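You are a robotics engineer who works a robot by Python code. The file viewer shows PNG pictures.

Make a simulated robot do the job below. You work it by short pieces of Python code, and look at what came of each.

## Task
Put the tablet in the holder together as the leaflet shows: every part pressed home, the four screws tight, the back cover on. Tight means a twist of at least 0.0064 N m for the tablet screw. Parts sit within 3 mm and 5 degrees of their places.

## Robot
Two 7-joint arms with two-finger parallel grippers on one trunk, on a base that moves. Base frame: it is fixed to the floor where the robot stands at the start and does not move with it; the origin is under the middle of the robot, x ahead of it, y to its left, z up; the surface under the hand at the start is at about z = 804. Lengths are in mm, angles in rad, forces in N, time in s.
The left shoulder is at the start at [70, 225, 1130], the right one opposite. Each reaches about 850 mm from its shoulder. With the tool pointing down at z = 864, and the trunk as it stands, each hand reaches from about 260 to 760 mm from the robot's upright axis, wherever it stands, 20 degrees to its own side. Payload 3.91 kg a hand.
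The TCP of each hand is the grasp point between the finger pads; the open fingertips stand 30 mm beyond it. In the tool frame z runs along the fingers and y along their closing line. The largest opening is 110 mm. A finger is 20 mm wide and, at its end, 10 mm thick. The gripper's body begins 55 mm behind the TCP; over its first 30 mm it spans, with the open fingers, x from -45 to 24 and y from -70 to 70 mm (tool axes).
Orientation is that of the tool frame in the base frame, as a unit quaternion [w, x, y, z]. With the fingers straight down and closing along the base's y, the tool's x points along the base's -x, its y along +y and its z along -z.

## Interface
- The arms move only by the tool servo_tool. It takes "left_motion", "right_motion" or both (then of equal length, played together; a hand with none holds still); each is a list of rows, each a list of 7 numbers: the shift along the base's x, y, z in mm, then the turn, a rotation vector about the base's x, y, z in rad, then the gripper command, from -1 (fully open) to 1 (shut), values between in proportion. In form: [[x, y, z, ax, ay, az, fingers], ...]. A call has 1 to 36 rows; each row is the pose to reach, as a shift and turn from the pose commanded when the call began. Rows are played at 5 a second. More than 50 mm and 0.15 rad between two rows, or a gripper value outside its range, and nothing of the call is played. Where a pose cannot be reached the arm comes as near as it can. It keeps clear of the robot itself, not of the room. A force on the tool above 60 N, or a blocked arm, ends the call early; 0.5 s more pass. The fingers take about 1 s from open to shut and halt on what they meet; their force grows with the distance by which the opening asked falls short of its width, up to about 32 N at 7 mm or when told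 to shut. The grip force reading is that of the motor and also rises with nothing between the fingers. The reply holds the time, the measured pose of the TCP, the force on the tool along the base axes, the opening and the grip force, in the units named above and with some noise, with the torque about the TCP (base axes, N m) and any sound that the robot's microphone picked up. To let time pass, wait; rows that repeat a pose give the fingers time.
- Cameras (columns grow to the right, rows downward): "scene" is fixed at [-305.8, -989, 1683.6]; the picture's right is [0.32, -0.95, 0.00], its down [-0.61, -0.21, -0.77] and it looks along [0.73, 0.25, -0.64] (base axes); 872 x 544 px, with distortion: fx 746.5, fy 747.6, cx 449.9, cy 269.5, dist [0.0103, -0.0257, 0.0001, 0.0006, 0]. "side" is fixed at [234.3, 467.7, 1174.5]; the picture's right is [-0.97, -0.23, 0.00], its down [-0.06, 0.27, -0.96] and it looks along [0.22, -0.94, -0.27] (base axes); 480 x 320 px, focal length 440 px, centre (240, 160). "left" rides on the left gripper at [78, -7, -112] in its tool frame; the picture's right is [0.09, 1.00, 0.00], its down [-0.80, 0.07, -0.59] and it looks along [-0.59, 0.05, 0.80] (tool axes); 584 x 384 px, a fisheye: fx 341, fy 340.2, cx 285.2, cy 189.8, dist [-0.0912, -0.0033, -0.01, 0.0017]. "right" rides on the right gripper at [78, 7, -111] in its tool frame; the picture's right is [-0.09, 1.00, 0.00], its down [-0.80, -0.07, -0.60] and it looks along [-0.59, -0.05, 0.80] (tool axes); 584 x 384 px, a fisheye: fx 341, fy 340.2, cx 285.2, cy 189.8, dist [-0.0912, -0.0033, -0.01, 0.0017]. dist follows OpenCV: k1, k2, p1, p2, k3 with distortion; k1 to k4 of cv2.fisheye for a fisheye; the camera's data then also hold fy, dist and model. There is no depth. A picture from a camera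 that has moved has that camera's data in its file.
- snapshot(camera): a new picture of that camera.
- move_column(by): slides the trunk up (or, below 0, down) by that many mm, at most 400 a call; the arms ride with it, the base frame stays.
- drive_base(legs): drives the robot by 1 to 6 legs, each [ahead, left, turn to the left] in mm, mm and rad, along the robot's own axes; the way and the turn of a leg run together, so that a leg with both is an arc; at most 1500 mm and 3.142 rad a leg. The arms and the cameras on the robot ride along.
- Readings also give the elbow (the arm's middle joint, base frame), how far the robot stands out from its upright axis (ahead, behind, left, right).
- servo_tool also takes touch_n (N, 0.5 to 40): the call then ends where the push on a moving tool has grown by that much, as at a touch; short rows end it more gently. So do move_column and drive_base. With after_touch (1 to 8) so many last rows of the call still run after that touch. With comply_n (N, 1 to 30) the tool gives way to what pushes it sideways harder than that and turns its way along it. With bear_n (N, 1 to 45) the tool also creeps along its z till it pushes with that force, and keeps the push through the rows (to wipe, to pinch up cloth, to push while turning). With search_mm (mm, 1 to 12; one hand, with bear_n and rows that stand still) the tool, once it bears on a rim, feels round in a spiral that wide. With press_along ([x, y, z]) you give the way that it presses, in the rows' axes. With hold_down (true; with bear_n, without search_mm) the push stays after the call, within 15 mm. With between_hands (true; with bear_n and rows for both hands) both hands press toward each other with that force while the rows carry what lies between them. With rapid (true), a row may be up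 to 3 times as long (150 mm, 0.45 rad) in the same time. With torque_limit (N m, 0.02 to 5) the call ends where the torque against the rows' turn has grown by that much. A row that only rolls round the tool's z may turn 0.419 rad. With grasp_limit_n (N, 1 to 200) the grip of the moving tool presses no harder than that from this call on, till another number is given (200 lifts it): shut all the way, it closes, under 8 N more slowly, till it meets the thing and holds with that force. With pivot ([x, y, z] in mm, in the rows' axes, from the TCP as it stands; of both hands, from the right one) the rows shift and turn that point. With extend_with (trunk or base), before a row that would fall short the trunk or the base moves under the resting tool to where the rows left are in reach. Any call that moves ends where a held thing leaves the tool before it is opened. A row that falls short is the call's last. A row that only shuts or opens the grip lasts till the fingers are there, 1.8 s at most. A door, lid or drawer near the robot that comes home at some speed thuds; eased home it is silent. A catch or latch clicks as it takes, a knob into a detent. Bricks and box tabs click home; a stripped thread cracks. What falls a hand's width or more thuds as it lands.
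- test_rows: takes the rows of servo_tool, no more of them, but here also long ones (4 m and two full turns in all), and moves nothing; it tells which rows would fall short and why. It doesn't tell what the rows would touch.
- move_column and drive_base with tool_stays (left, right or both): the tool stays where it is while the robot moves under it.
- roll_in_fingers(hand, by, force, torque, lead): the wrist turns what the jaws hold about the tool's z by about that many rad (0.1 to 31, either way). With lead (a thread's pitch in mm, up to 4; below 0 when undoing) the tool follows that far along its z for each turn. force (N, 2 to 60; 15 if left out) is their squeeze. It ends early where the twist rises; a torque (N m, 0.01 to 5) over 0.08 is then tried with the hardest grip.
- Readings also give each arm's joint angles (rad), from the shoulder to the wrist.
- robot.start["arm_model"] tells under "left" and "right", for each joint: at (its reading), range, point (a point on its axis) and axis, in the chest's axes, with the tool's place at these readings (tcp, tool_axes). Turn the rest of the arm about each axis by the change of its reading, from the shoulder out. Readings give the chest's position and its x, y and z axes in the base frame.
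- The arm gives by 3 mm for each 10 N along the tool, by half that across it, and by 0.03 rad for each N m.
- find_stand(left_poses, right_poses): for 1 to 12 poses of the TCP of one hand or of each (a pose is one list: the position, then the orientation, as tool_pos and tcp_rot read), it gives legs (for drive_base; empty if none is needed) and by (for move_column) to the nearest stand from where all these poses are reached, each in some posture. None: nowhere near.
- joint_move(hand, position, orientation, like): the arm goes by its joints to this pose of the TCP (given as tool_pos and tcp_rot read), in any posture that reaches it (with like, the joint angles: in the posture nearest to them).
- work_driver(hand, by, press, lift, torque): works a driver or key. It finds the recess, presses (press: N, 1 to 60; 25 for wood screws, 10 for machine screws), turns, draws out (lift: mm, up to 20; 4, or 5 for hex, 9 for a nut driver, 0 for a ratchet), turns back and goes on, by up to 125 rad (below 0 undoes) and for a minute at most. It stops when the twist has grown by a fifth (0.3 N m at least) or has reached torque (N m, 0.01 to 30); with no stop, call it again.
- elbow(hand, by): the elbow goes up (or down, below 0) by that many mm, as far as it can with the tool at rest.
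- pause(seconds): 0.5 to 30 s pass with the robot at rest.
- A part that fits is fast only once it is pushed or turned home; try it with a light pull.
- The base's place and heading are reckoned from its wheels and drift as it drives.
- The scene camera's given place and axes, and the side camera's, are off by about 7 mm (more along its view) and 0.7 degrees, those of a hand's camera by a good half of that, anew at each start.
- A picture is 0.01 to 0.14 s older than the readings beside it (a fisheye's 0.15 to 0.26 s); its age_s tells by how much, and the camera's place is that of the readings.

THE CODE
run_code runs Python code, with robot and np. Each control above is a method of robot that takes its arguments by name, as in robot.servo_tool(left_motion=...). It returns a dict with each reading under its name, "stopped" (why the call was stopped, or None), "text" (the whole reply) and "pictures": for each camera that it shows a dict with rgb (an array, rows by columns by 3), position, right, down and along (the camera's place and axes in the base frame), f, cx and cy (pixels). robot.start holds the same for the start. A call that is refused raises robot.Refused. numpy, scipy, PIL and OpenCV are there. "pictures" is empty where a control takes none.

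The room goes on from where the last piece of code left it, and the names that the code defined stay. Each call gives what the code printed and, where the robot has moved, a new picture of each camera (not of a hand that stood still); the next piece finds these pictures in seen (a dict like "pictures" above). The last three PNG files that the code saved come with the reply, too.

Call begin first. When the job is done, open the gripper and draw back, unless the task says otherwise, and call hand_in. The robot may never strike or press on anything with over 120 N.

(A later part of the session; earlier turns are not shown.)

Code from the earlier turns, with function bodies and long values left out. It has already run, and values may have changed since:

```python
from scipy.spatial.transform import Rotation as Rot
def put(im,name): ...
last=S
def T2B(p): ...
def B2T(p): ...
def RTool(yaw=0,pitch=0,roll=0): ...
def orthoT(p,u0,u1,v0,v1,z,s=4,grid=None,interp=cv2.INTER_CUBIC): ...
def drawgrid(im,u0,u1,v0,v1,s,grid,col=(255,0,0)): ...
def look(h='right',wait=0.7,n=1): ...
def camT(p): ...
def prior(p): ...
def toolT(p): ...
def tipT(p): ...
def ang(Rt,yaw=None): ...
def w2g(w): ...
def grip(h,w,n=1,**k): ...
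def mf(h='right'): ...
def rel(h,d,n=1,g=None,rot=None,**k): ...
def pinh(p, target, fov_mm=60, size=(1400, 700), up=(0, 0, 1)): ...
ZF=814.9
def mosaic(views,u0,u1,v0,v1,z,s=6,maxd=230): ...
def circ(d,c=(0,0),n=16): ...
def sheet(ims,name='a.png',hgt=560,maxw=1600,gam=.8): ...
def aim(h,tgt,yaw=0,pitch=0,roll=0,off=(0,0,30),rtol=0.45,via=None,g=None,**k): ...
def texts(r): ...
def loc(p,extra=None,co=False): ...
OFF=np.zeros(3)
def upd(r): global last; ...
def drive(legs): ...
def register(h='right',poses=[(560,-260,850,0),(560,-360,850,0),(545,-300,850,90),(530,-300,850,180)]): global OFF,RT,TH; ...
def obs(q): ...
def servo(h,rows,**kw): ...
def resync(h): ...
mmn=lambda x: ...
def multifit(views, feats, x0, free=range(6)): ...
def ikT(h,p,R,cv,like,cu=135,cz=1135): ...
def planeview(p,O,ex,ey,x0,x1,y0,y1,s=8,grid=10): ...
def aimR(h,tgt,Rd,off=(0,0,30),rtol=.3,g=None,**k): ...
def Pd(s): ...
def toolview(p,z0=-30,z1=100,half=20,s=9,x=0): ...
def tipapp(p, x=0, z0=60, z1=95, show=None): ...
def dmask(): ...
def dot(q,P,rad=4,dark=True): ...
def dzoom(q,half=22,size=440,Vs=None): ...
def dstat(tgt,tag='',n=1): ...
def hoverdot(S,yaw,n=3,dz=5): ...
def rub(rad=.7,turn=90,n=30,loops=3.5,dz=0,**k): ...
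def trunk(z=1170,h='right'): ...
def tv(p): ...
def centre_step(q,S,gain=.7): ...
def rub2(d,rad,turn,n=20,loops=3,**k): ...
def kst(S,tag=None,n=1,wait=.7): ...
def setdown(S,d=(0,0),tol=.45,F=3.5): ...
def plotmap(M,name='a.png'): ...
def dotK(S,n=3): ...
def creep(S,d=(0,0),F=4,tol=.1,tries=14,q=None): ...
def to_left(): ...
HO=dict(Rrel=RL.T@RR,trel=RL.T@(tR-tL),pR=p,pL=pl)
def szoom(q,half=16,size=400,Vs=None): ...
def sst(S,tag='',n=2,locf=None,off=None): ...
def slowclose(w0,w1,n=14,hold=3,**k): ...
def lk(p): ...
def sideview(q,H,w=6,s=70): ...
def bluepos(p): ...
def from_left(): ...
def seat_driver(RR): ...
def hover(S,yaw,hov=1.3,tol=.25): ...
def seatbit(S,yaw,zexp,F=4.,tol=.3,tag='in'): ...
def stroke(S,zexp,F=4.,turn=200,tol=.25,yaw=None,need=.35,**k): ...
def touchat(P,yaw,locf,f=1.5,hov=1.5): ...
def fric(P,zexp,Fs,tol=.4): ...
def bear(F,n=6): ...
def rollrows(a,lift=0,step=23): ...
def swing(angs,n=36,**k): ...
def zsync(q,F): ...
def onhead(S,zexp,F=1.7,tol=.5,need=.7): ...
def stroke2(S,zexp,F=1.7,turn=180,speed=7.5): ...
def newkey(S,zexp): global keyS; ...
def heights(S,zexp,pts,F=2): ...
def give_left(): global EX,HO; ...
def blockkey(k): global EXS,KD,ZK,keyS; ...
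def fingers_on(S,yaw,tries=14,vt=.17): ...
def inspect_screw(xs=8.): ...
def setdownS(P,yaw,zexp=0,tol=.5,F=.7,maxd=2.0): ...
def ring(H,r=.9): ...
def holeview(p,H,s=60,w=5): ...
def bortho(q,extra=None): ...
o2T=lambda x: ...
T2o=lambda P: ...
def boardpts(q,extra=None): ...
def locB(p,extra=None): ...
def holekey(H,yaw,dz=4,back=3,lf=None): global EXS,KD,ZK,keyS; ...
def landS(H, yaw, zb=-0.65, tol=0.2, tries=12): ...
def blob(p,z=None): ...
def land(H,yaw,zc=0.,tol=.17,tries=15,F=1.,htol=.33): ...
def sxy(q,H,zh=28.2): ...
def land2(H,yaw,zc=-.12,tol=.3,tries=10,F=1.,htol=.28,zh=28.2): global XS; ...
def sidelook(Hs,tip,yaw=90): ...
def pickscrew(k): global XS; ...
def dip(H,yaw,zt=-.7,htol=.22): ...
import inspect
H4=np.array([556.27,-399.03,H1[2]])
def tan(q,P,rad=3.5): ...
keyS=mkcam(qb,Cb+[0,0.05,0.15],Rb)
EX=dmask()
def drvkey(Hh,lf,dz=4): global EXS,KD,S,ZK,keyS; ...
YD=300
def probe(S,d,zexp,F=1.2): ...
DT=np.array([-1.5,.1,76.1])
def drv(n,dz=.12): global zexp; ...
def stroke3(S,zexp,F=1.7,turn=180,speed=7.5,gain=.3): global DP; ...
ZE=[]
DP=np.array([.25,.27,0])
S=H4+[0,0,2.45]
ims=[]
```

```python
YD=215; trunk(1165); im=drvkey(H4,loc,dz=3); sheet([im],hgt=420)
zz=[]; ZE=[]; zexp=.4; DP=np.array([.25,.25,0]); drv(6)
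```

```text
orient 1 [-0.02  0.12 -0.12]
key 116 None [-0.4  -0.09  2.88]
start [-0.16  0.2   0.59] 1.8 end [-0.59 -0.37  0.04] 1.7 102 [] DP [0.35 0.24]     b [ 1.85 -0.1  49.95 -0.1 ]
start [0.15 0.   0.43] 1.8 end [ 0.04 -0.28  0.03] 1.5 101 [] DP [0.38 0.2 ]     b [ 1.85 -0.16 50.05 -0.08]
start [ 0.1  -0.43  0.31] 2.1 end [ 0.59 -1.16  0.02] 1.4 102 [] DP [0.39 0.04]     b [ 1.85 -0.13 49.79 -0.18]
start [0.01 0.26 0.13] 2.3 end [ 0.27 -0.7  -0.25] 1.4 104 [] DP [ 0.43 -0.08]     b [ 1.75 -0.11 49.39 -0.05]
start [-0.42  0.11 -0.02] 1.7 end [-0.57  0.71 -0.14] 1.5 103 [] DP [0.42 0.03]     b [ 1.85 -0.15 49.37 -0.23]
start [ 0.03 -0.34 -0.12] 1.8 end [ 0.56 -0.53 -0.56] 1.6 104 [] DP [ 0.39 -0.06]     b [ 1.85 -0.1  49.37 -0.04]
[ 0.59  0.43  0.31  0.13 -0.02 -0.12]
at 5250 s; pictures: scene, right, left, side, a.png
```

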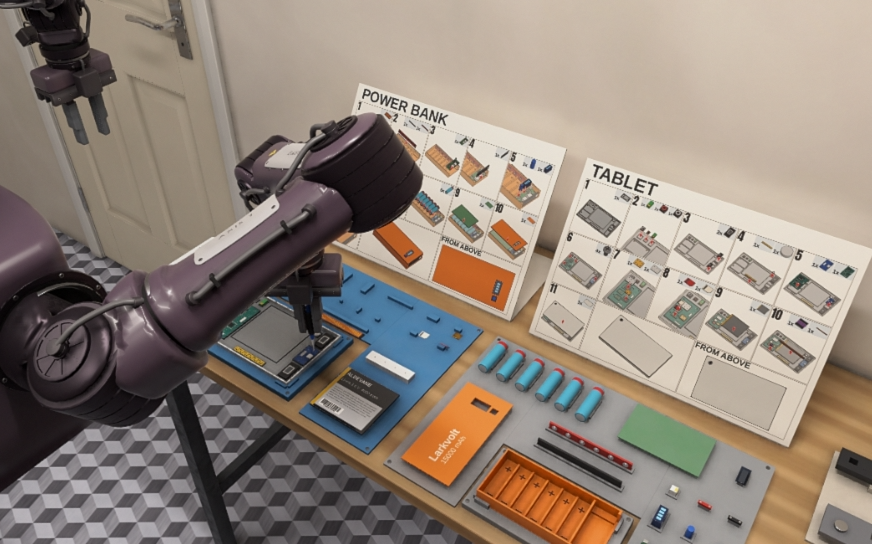

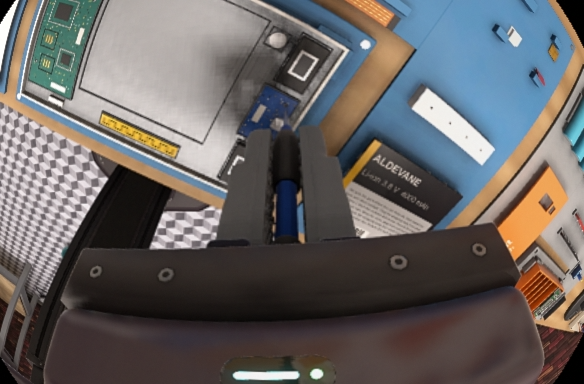

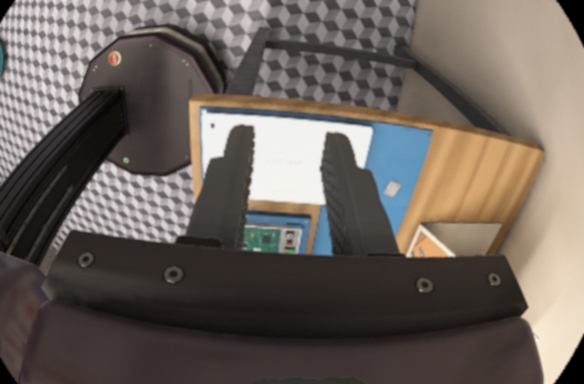

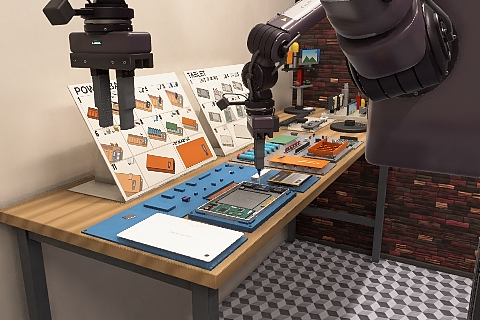

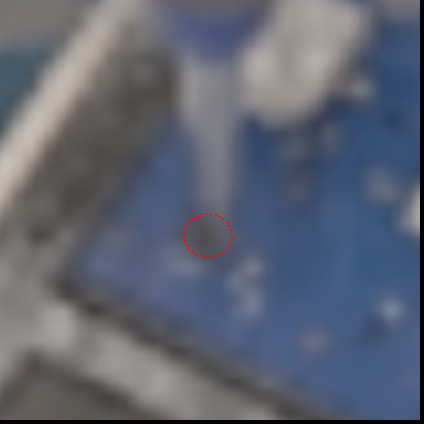

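```python
drv(10,dz=.08); print(np.round(ZE,2))
resync('left'); aim('left',(560,60,1040),-90,0)
```

```text
start [ 0.31  0.24 -0.28] 1.8 end [ 0.45  0.14 -0.67] 1.5 104 [] DP [ 0.35 -0.09]     b [ 1.85 -0.16 49.42 -0.17]
start [ 0.03  0.35 -0.39] 2.0 end [ 0.35  0.21 -0.77] 1.6 105 [] DP [ 0.3  -0.11]     b [ 1.85 -0.09 49.43 -0.13]
start [-0.18  0.16 -0.55] 1.8 end [-0.13  0.05 -1.03] 1.6 104 [] DP [ 0.31 -0.11]     b [ 1.85 -0.13 49.45 -0.21]
start [-0.05 -0.06 -0.72] 1.8 end [-0.08 -0.1  -1.11] 1.6 102 [] DP [ 0.32 -0.11]     b [ 1.85 -0.13 49.52 -0.15]
start [-0.2   0.08 -0.84] 1.9 end [ 0.3   0.05 -1.2 ] 2.0 103 [] DP [ 0.27 -0.15]     b [ 1.85 -0.15 49.47 -0.23]
start [ 0.3  -0.13 -1.05] 1.5 end [ 0.1   0.13 -1.11] 1.5 104 [] DP [ 0.26 -0.12]     b [ 1.85 -0.14 49.49 -0.19]
start [-0.01  0.12 -1.07] 1.8 end [-0.91  0.42 -0.52] 1.5 101 [] DP [0.34 0.  ]     b [ 1.85 -0.14 49.51 -0.22]
start [-0.04 -0.41 -1.09] 1.9 end [-0.2   0.82 -2.17] 1.2 104 [] DP [0.28 0.15]     b [ 2.75 -0.25 48.96 -0.06]
slipped
[ 0.59  0.43  0.31  0.13 -0.02 -0.12 -0.28 -0.39 -0.55 -0.72 -0.84 -1.05 -1.07]
[ 0.04  0.03  0.02 -0.25 -0.14 -0.56 -0.67 -0.77 -1.03 -1.11 -1.2  -1.11 -0.52 -2.17]
at 5385 s; pictures: scene, left, side
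```

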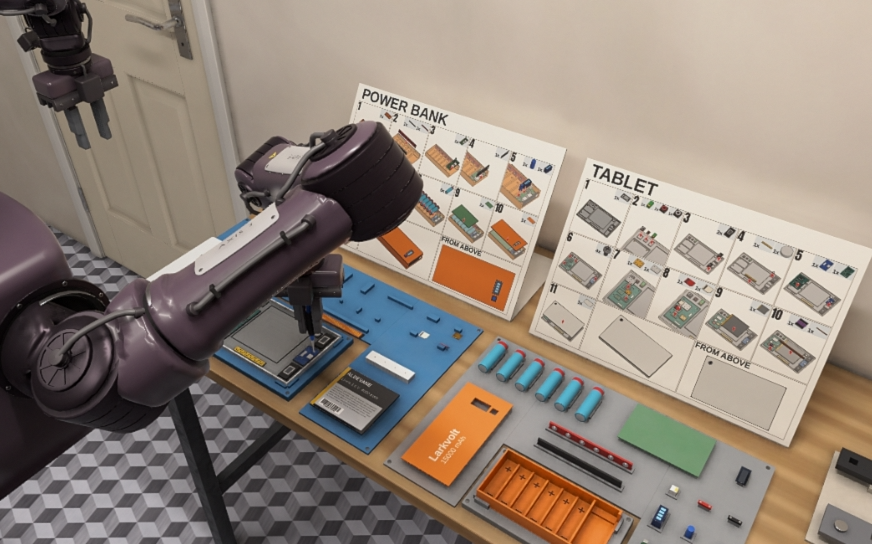

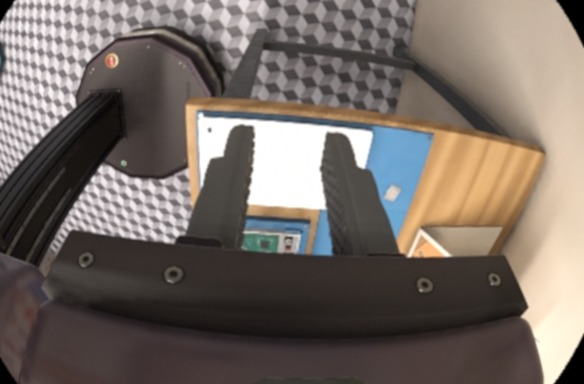

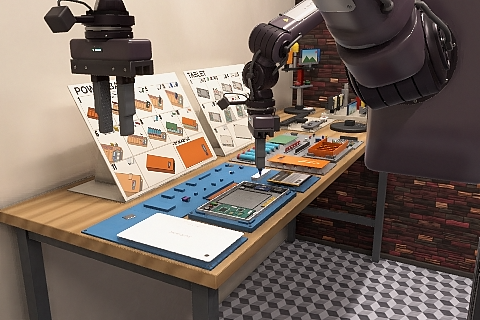

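```python
DT=np.array([-2.45,.1,76.05]); DP=np.array([.3,-.08,0]); zexp=-1.08; drv(3,dz=0)
```

```text
start [-0.17 -0.44 -0.42] 1.9 end [-0.62 -0.39 -1.15] 1.6 103 [] DP [ 0.38 -0.05]     b [ 2.65 -0.21 48.96 -0.14]
start [ 0.07  0.26 -0.42] 2.1 end [ 0.64  0.09 -1.03] 2.1 106 [] DP [ 0.31 -0.11]     b [ 2.65 -0.22 48.96 -0.09]
start [ 0.27  0.03 -0.44] 2.1 end [-0.13  0.3  -1.05] 1.6 105 [] DP [ 0.32 -0.05]     b [ 2.65 -0.19 48.87 -0.06]
[ 0.59  0.43  0.31  0.13 -0.02 -0.12 -0.28 -0.39 -0.55 -0.72 -0.84 -1.05 -1.07 -0.42 -0.42 -0.44]
at 5456 s; pictures: scene, left, side
```

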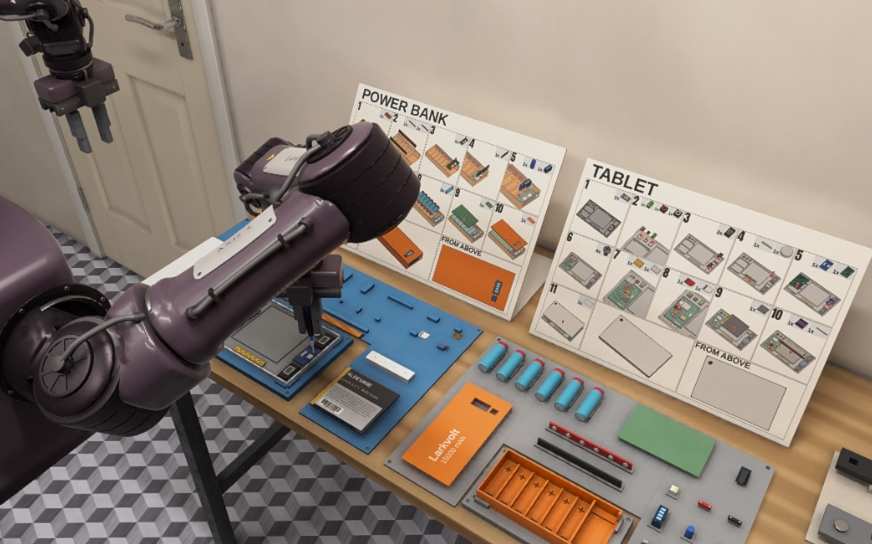

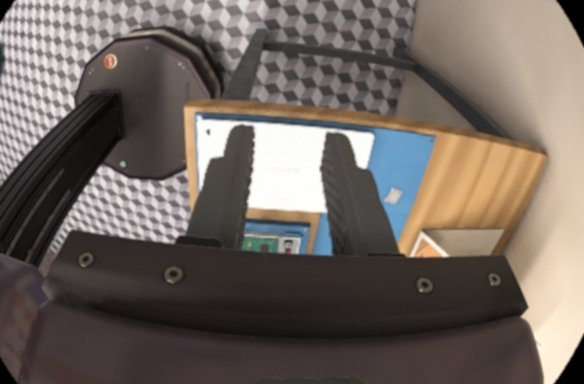

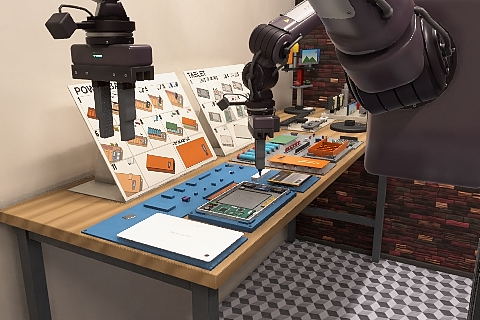

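```python
q=kst(S,'k',n=3); ql=loc(q,EX); print(camT(q)[0]-camT(ql)[0],q['n'],q['rms'],ang(toolT(q)[1]),ang(toolT(keyS)[1]))
im=drvkey(H4,loc,dz=1)
o=heights(S,-.9,[((0,0),0),((-3,3),-.85),((0,0),0),((3,2.5),-.85),((0,-3.5),-.85)],F=1.7); print(np.round(o,2))
```

```text
k [-3.55 -1.78  1.77] F [0.19 0.13 0.3 ]
[-0.4   0.61  0.66] 107 0.2098451109329295 [214.57  -0.11  -0.02] [214.88  -0.13  -0.03]
orient 4 [0.24 0.09 0.08]
key 116 None [0.14 0.32 1.44]
   (0, 0) [-0.21  0.24 -1.12] 1.4 102 0.08
   (-3, 3) [ 0.18 -0.3  -1.77] 1.9 101 0.12
   (0, 0) [ 0.13  0.35 -1.01] 1.8 102 0.08
   (3, 2.5) [ 0.18  0.14 -1.83] 1.7 102 0.12
   (0, -3.5) [ 0.04 -0.3  -1.95] 1.9 100 0.16
[-1.12 -1.77 -1.01 -1.83 -1.95]
at 5503 s; pictures: scene, right, left, side
```

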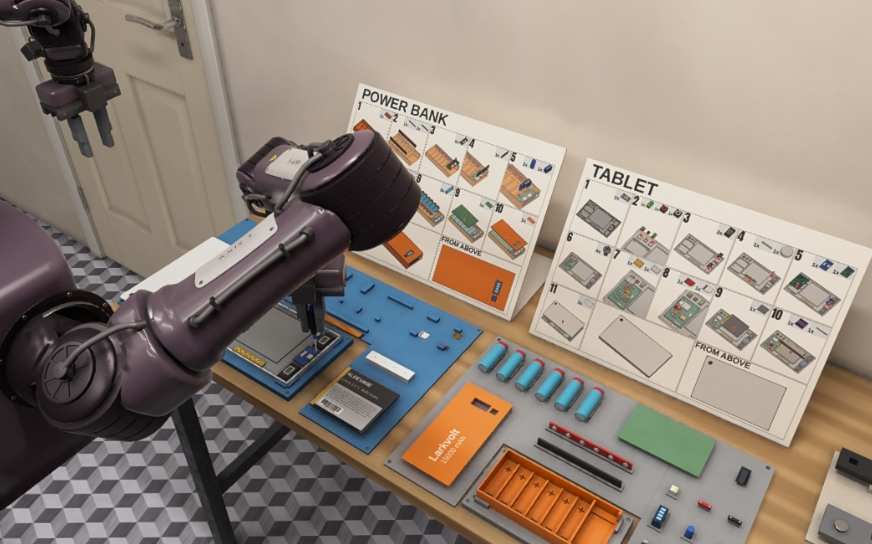

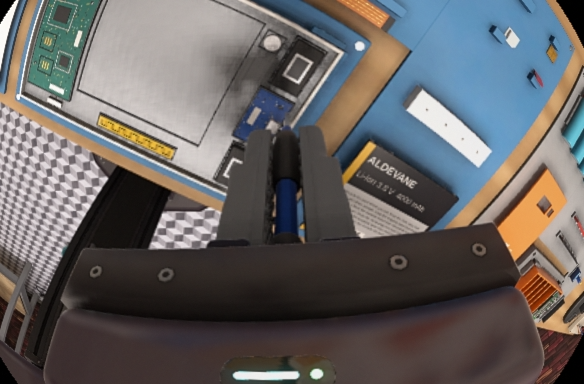

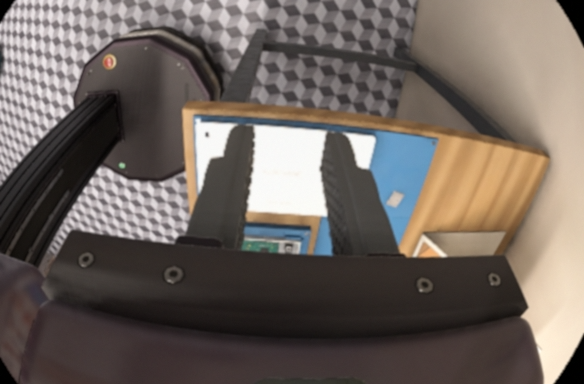

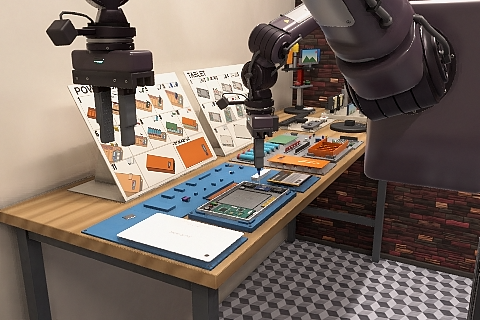

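```python
rel('right',(0,0,30),n=3); trunk(1165); aim('right',(560,-340,900),150,0,off=DT); resync('left'); aim('left',(560,60,1030),-90,0)
give_left()
```

```text
[-0.69 -0.56 48.39] [-0.01 -0.05 -0.01]
[ 0.63  1.22 43.5 ]
9.2 31.6 [-0.15  0.12  0.13] [ 0.26  0.27 -0.52]
[ 3.05 -0.92 48.29 -0.76]
[-42.85  -0.03  23.63]
at 5533 s; pictures: scene, right, left, side, a.png
```

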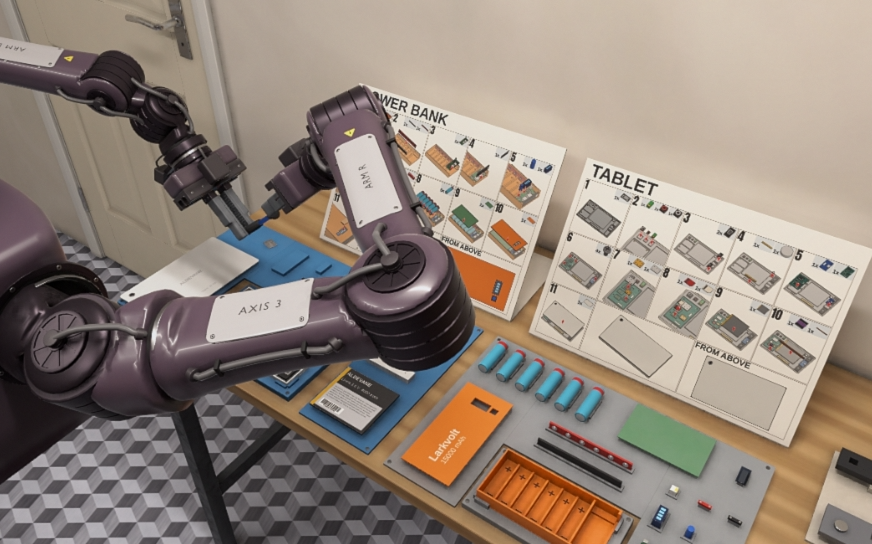

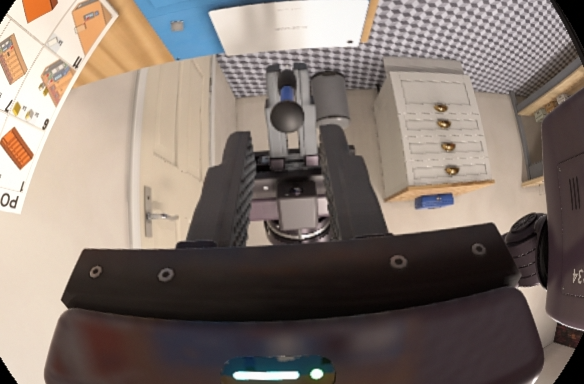

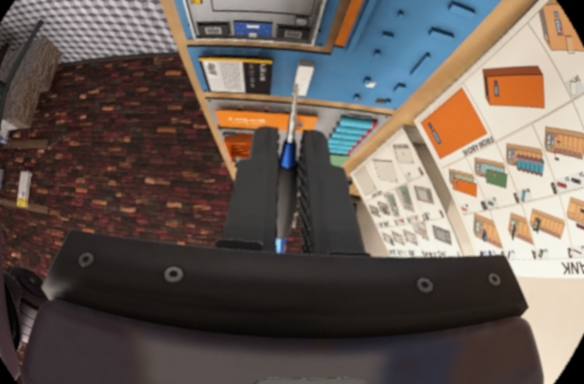

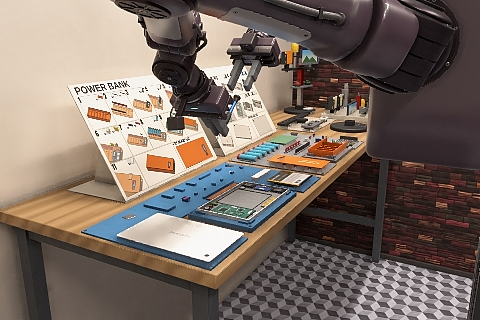

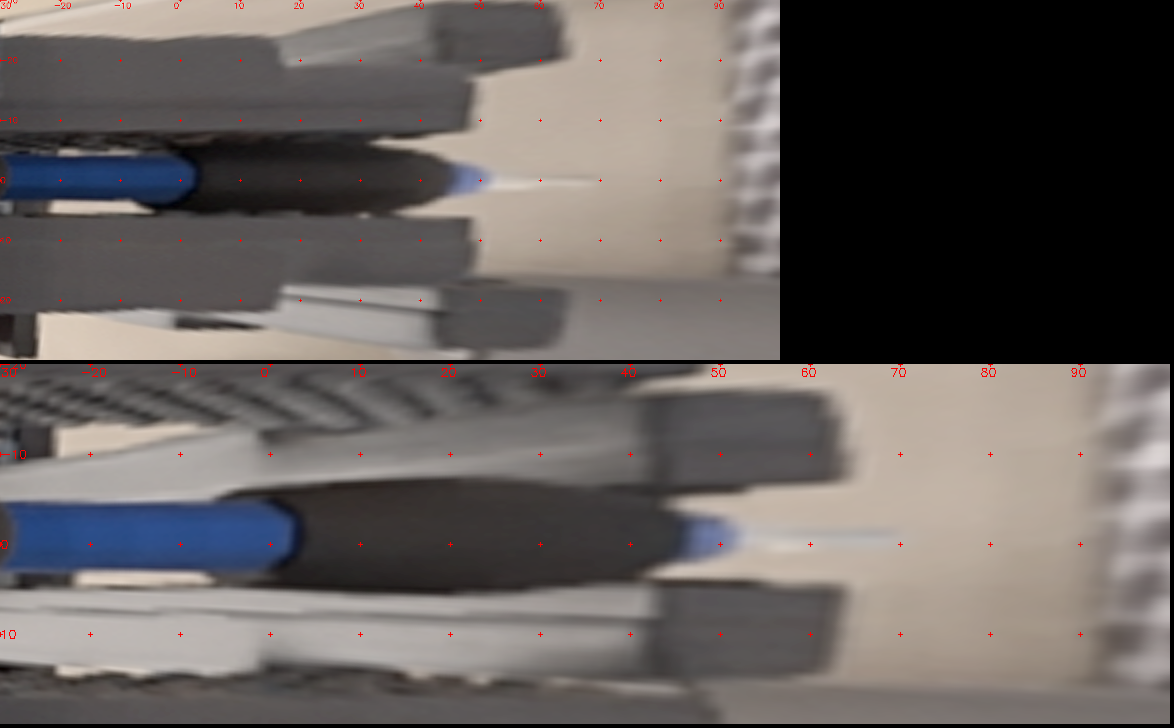

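```python
cv=B2T(last['chest position'])[1]
aim('left',(560,cv+300,1030),-90,0); aim('right',(560,cv-130,960),90,0)
drive([[0,-143,0]]); print(B2T(last['chest position']))
grip('right',20)
register(poses=[(545,-330,870,90),(550,-310,860,150),(550,-300,860,210)])
```

```text
None [13.1, -440.3, -0.264]
[ 134.48 -416.46 1166.04]
[-0.48  0.65 -0.37] [-0.03  0.21  0.07] 86 0.07
[ 0.11 -0.6  -0.58] [ 0.13  0.23 -0.03] 120 0.06
[-0.42 -0.16  0.2 ] [ 0.03  0.03 -0.08] 117 0.08
TH -0.2651586676139179 OFF [ 2.69  1.5  -0.11]
at 5552 s; pictures: scene, right, left, side
```

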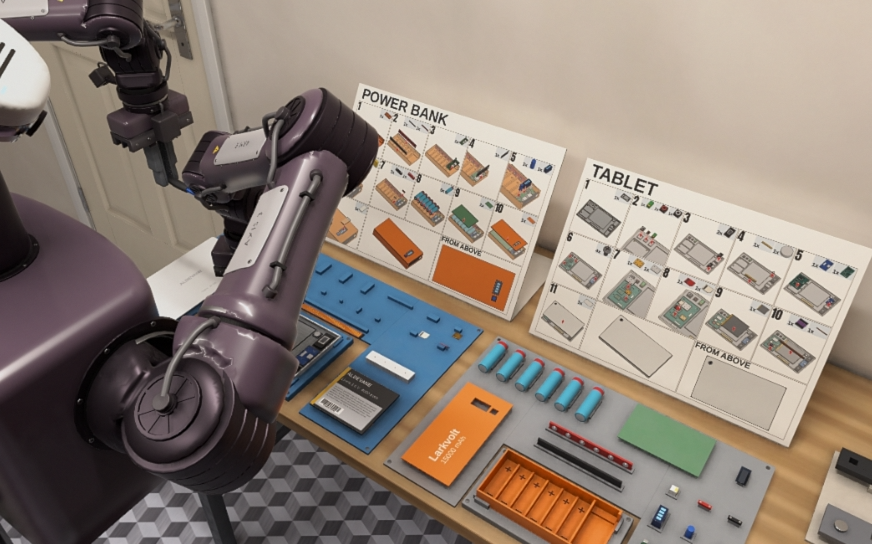

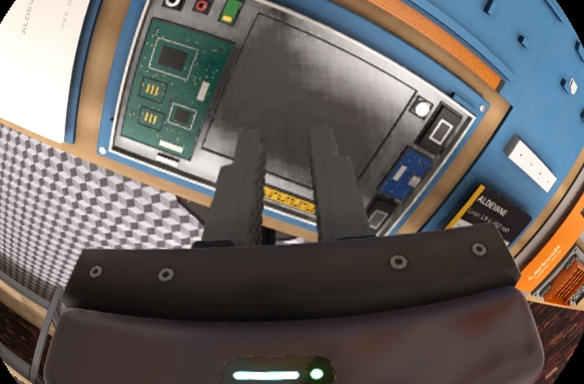

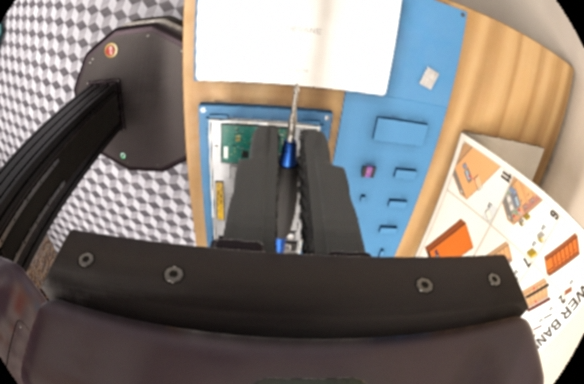

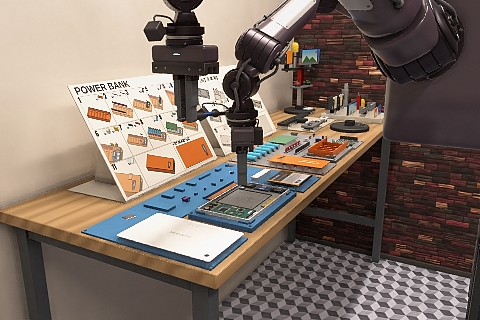

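```python
aim('right',(550,-330,900),120); aim('right',(540,-760,990),60)
for P in [(-2.45,0,76.1),(3.5,0,-55)]: print(HO['trel']+HO['Rrel']@P)
aim('left',(600,-330,960),-90); aim('left',(647,-488.7,880),-90); obs(prior(look('left')))
aim('left',(647,-488.7,835),-90); pl=obs(prior(look('left',n=3))); print(tipT(pl))
put(orthoT(pl,590,740,-600,-400,804,s=5,grid=20),'a.png')
```

```text
[33.25 -0.29 21.22]
[-97.85   0.16  27.1 ]
[ 647.71 -488.12  833.02]
at 5566 s; pictures: scene, right, left, side, a.png
```

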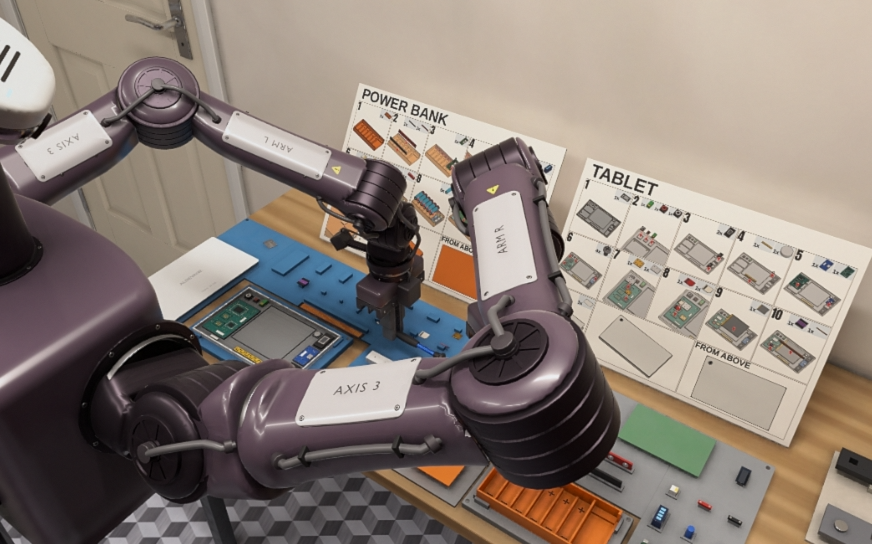

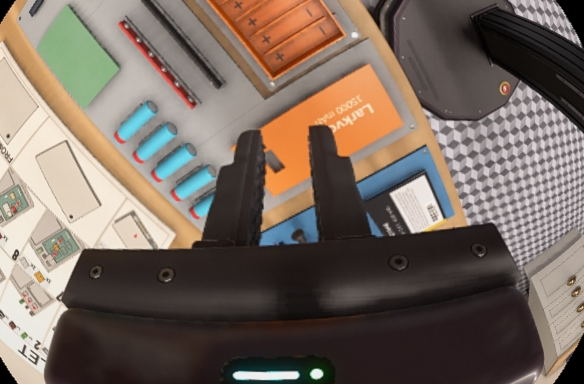

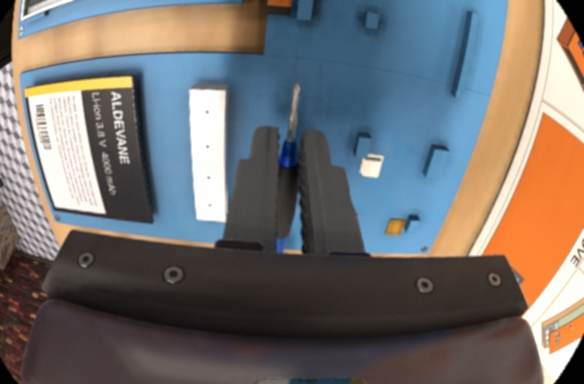

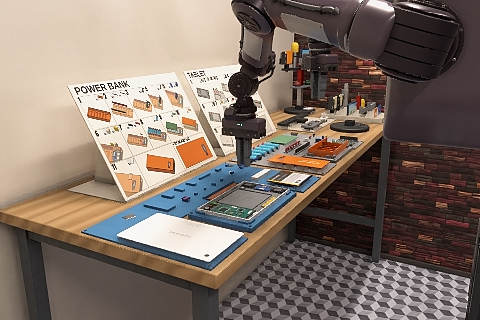

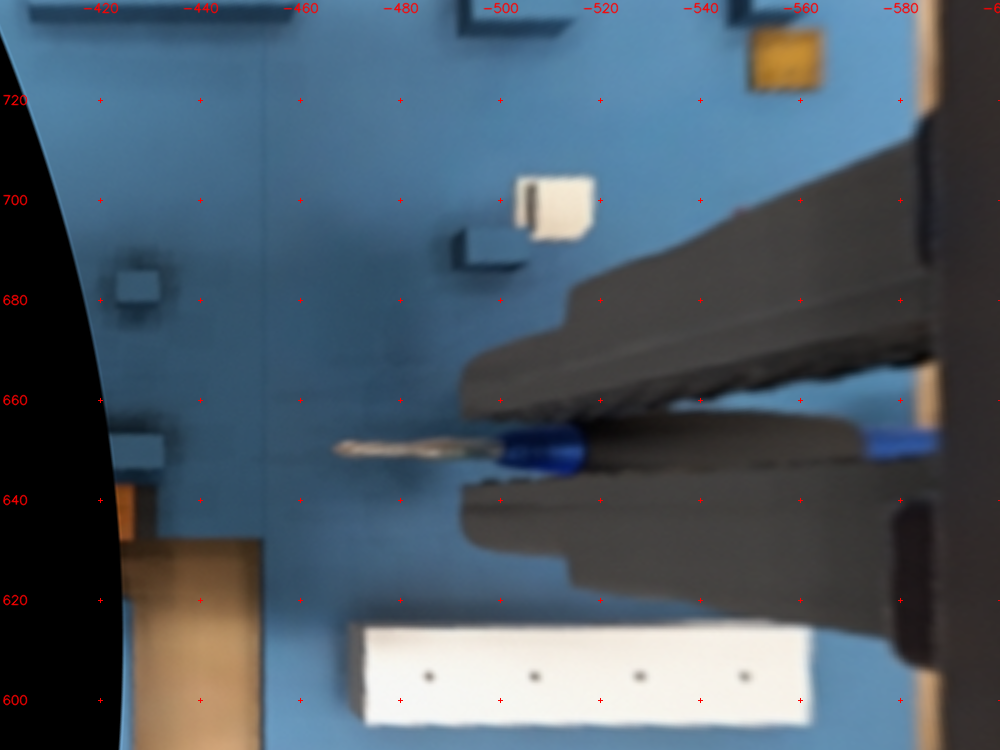

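```python
aim('left',(647,-485.5,816),-90,2.5); pl=obs(prior(look('left'))); print(tipT(pl))
r=rel('left',(0,0,-14),n=28,touch_n=1.5); pl=prior(look('left')); print(r['stopped'],tipT(pl),mf('left'))
if mf('left')[2]<1 and tipT(pl)[2]>805.5:
    r=rel('left',(0,0,-4),n=10,touch_n=1.5); pl=prior(look('left')); print(r['stopped'],tipT(pl),mf('left'))
put(pinh(robot.snapshot('scene')['pictures']['scene'],np.array([647,-520,810.]),200,(900,500)),'a.png')
```

```text
[ 645.79 -484.67  816.94]
stopped in row 28 (left hand): the force on the tool changed by as much as was asked; the commanded pose now lies on the row's line, as far along as the tool got [ 648.13 -484.11  803.74] [-0.29  0.23 -0.15]
Traceback (most recent call last):
  File "code233", line 5, in <module>
    put(pinh(robot.snapshot('scene')['pictures']['scene'],np.array([647,-520,810.]),200,(900,500)),'a.png')
             ~~~~~~~~~~~~~~^^^^^^^^^
TypeError: Robot.__getattr__.<locals>.call() takes 0 positional arguments but 1 was given
at 5575 s; pictures: scene, left, side
```

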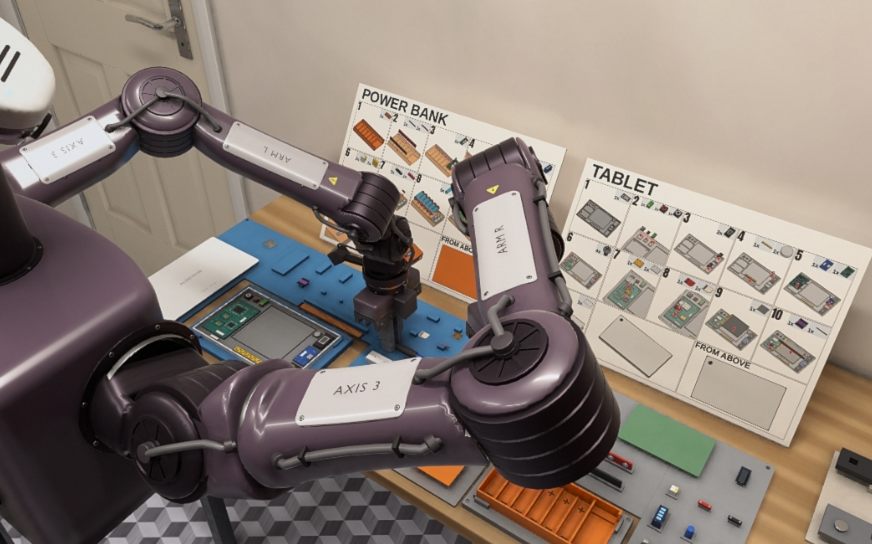

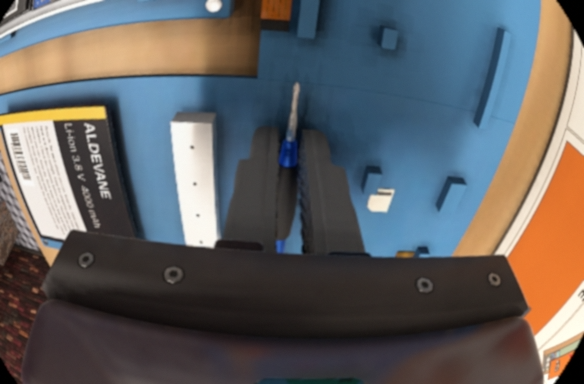

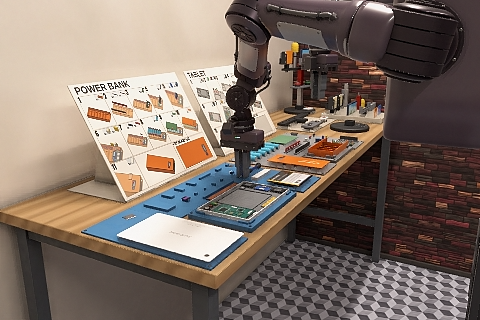

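```python
ws=[8,9.5,11,12.5,14,15.5,17,18,18,18]
servo('left',[[0,0,0,0,0,0,w2g(w)] for w in ws]); upd(robot.pause(seconds=1.)); pl=prior(look('left')); print(last['left_grip_width'],mf('left'))
grip('left',24,n=2); rel('left',(0,0,12),n=4); aim('left',(647,-500,880),-90,g=w2g(60)); upd(robot.pause(seconds=2.)); pl=prior(look('left',n=2))
put(orthoT(pl,590,740,-600,-400,808,s=5,grid=20),'a.png')
```

```text
17.8 [-0.44  0.32  0.1 ]
at 5587 s; pictures: scene, left, side, a.png
```

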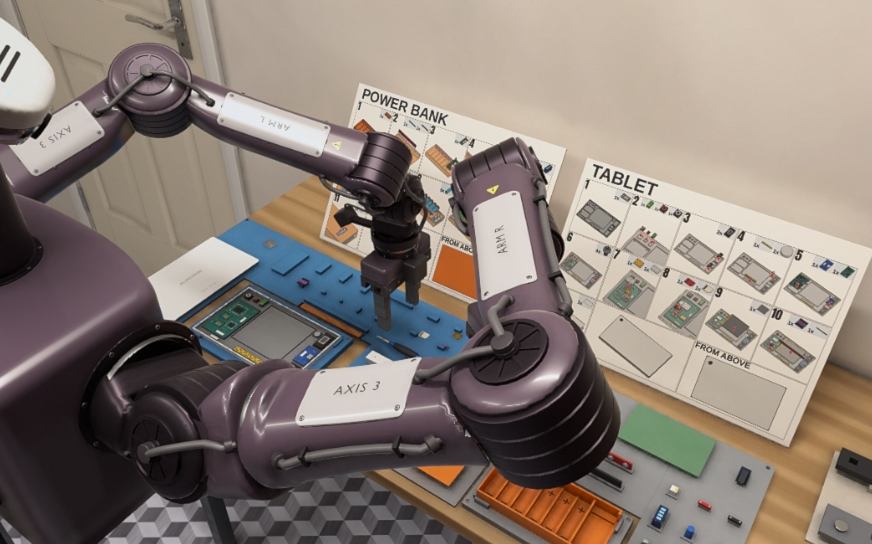

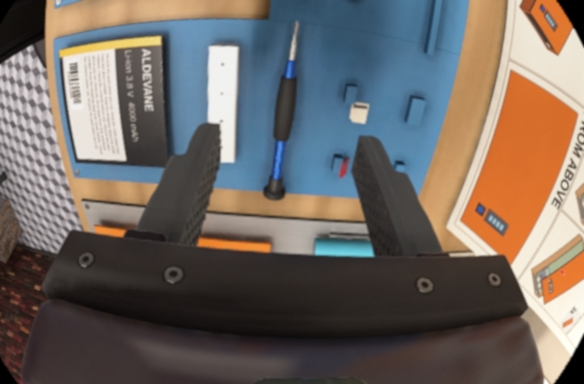

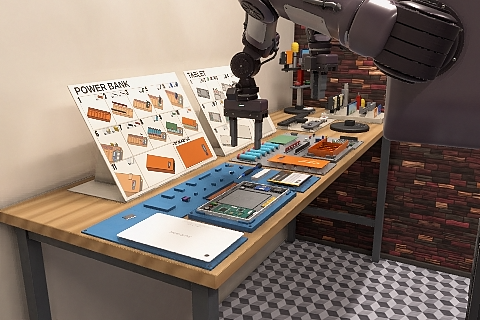

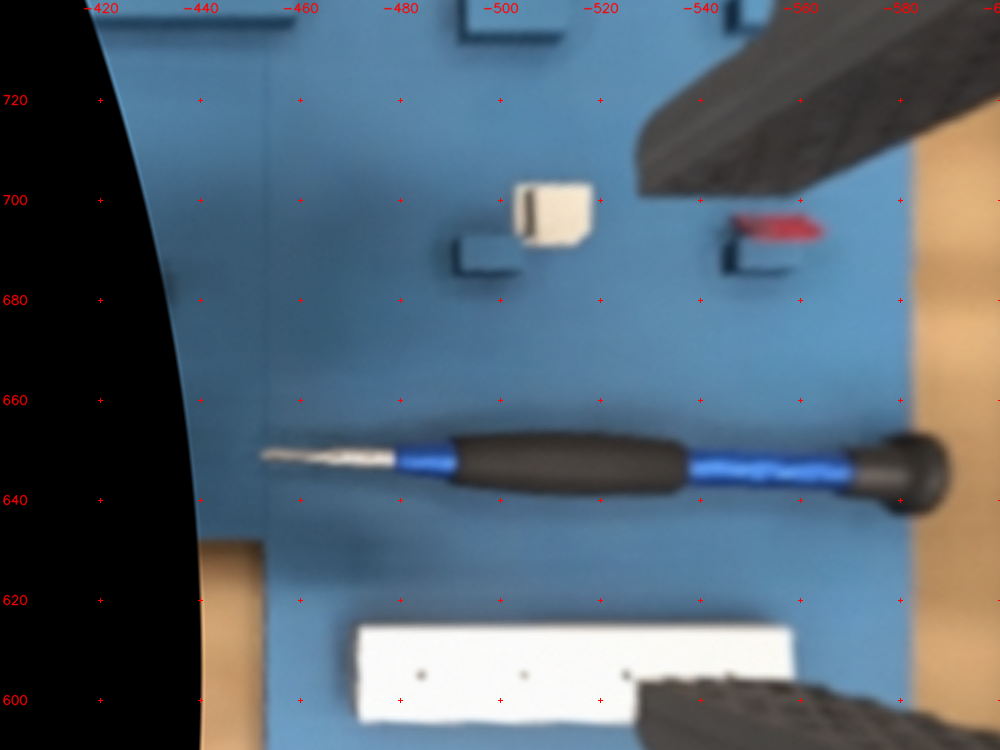

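```python
cv=B2T(last['chest position'])[1]
aim('left',(600,-400,980),-90); aim('left',(540,cv+330,1030),-90,0,g=w2g(30)); aim('right',(560,cv-130,960),90,0)
drive([[0,215,0]]); print(B2T(last['chest position']))
register(poses=[(545,-300,850,90),(550,-300,850,180),(555,-270,850,0+30),(560,-330,850,120)])
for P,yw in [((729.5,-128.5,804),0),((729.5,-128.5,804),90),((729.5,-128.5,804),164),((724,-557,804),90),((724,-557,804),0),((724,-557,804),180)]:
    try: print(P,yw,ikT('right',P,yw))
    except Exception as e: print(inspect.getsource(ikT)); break
```

```text
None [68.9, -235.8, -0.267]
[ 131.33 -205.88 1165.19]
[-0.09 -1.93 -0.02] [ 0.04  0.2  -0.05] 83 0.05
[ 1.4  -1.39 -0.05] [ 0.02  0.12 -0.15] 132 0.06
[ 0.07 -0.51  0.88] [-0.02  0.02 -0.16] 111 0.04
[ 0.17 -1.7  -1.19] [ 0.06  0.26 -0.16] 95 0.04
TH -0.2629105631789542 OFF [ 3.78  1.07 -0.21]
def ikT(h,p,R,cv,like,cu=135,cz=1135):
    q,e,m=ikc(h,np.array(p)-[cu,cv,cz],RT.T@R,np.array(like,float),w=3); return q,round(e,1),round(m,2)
at 5613 s; pictures: scene, right, left, side
```

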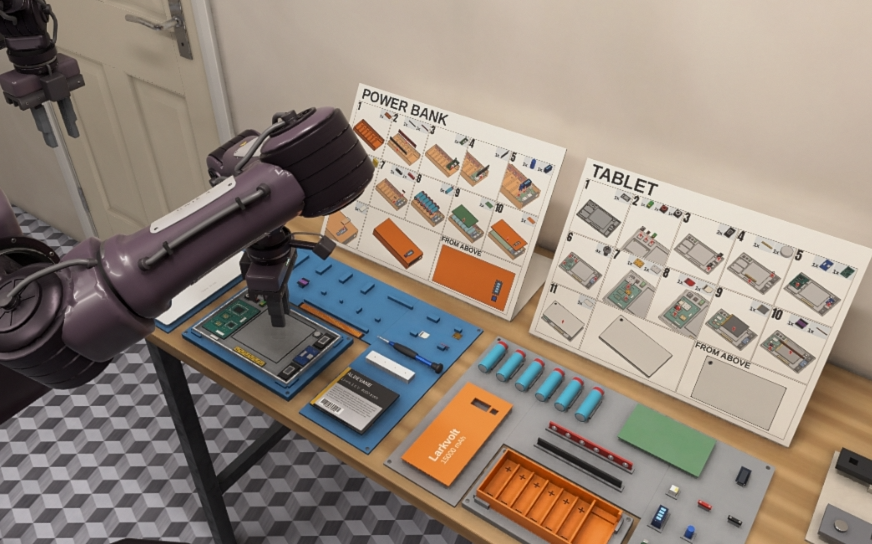

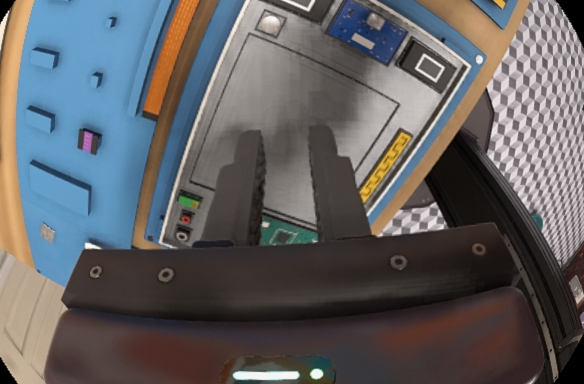

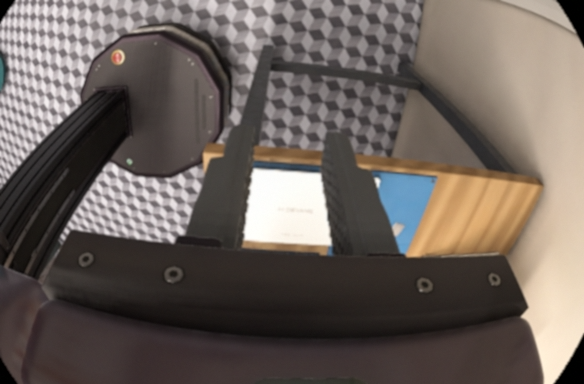

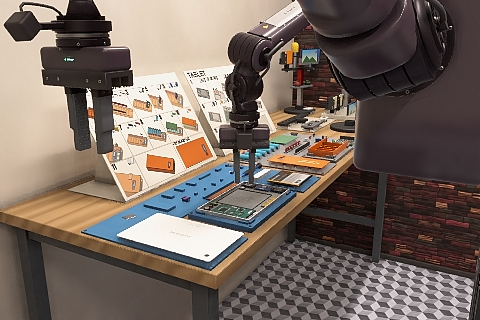

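```python
grip('right',60); VB=[]
for P,yw in [((560,-262,830),90),((590,-232,830),0+10),((520,-200,830),270-90),((535,-255,828),90)]:
    aim('right',np.array(P)+[0,0,15],yw); aim('right',P,yw); VB.append(obs(locB(look('right',n=4)))); print(VB[-1]['n'],VB[-1]['nb'])
im=mosaic(VB,478,605,-265,-200,ZF+3.2,s=10); put(drawgrid(im,478,605,-265,-200,10,10),'b.png')
aim('right',(600,-230,870),74); aim('right',(729.5,-128.5,850),74); aim('right',(729.5,-118,822),74); pS=obs(prior(look('right',n=6)))
put(orthoT(pS,705,755,-155,-105,805,s=14,grid=10),'a.png')
```

```text
143 63
167 72
178 76
162 82
Traceback (most recent call last):
  File "code236", line 5, in <module>
    aim('right',(600,-230,870),74); aim('right',(729.5,-128.5,850),74); aim('right',(729.5,-118,822),74); pS=obs(prior(look('right',n=6)))
                                    ~~~^^^^^^^^^^^^^^^^^^^^^^^^^^^^^^^
  File "code42", line 25, in aim
    if 'every row' not in t['text']: raise RuntimeError(t['text'][:400])
                                     ^^^^^^^^^^^^^^^^^^^^^^^^^^^^^^^^^^^
RuntimeError: right hand would fall short: row 7 (row 7: the arm would meet the robot's body; short by 16.0 mm and 0.0 rad; no clear posture reaches the last pose from here; it does with the base 100.0 mm ahead and 0.0 to the left; it does with the tool turned by [-0.14, -0.227, 0.0] rad about the base axes; with extend_with the robot looks for a place from which the rows are in reach)
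at 5632 s; pictures: scene, right, side, b.png
```

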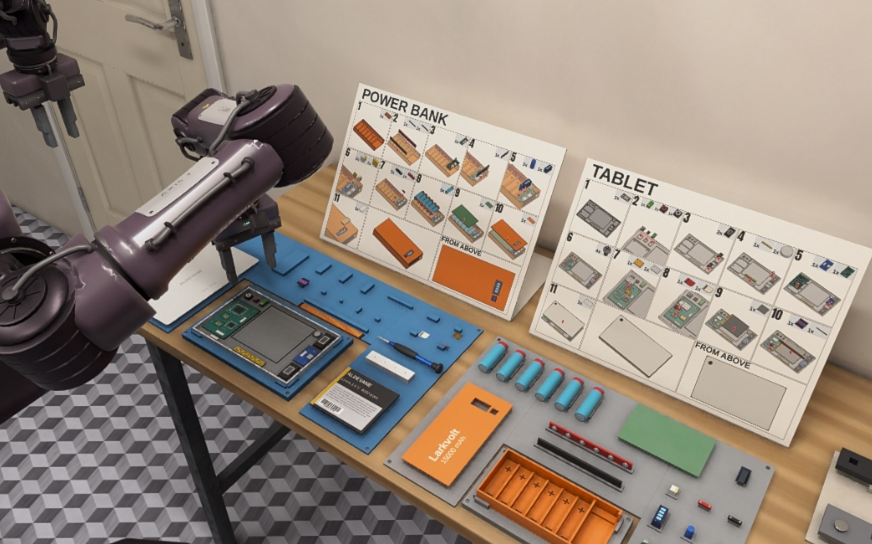

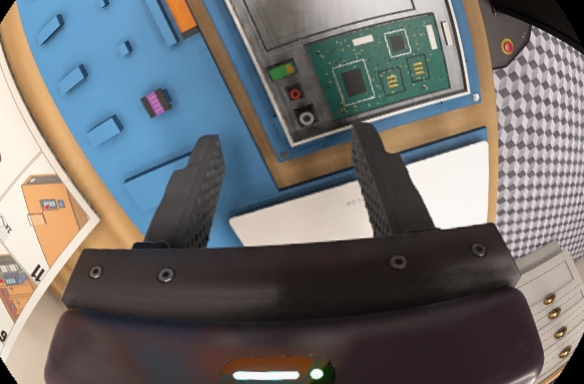

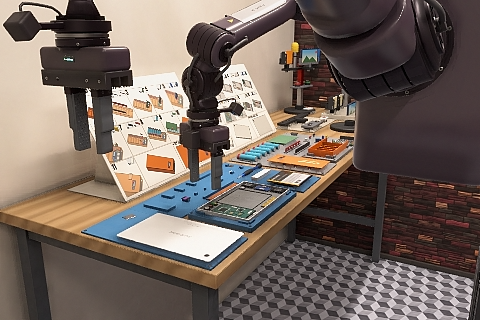

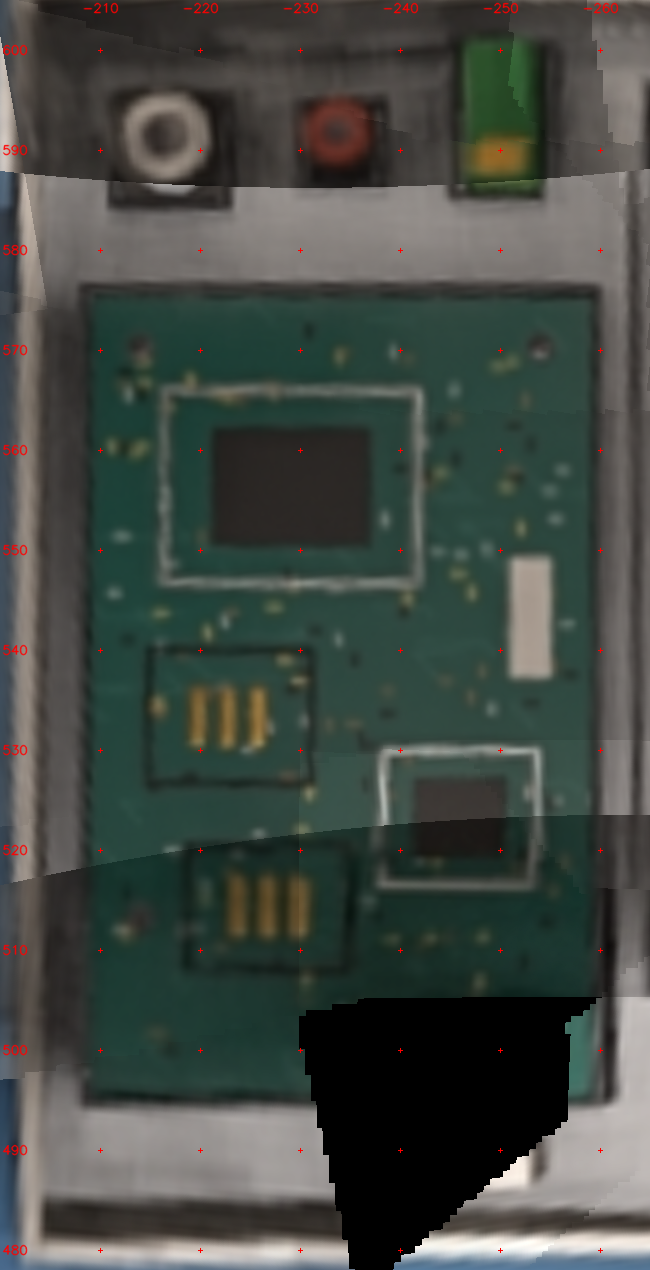

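```python
def poseB(P,yw,pitch=0):
    R=RTool(yw,pitch); p=T2B(np.array(P,float))-OFF*0-R[:,2]*30; qx=Rot.from_matrix(R).as_quat(); return [float(x) for x in np.r_[p,qx[3],qx[:3]]]
print({k:v for k,v in last.items() if 'stand' in k})
for L in [[((729.5,-128.5,804),74),((729.5,-128.5,850),74),((556,-229,818),90)],
          [((729.5,-128.5,804),74),((729.5,-128.5,850),74),((724,-557,804),0),((724,-557,850),0),((523,-246,818),0),((488,-245,818),0)]]:
    r=robot.find_stand(right_poses=[poseB(*a) for a in L]); print(r['text'][:400])
```

```text
{'stands out': [532.0, 265.0, 549.0, 337.0]}
legs: [[75.0, 0.0, 0.0], [0.0, 0.0, 0.262]]
by: 0.0
legs: [[0.0, 75.0, 0.0], [0.0, 0.0, 0.262]]
by: 0.0
at 5632 s; pictures: scene, side
```

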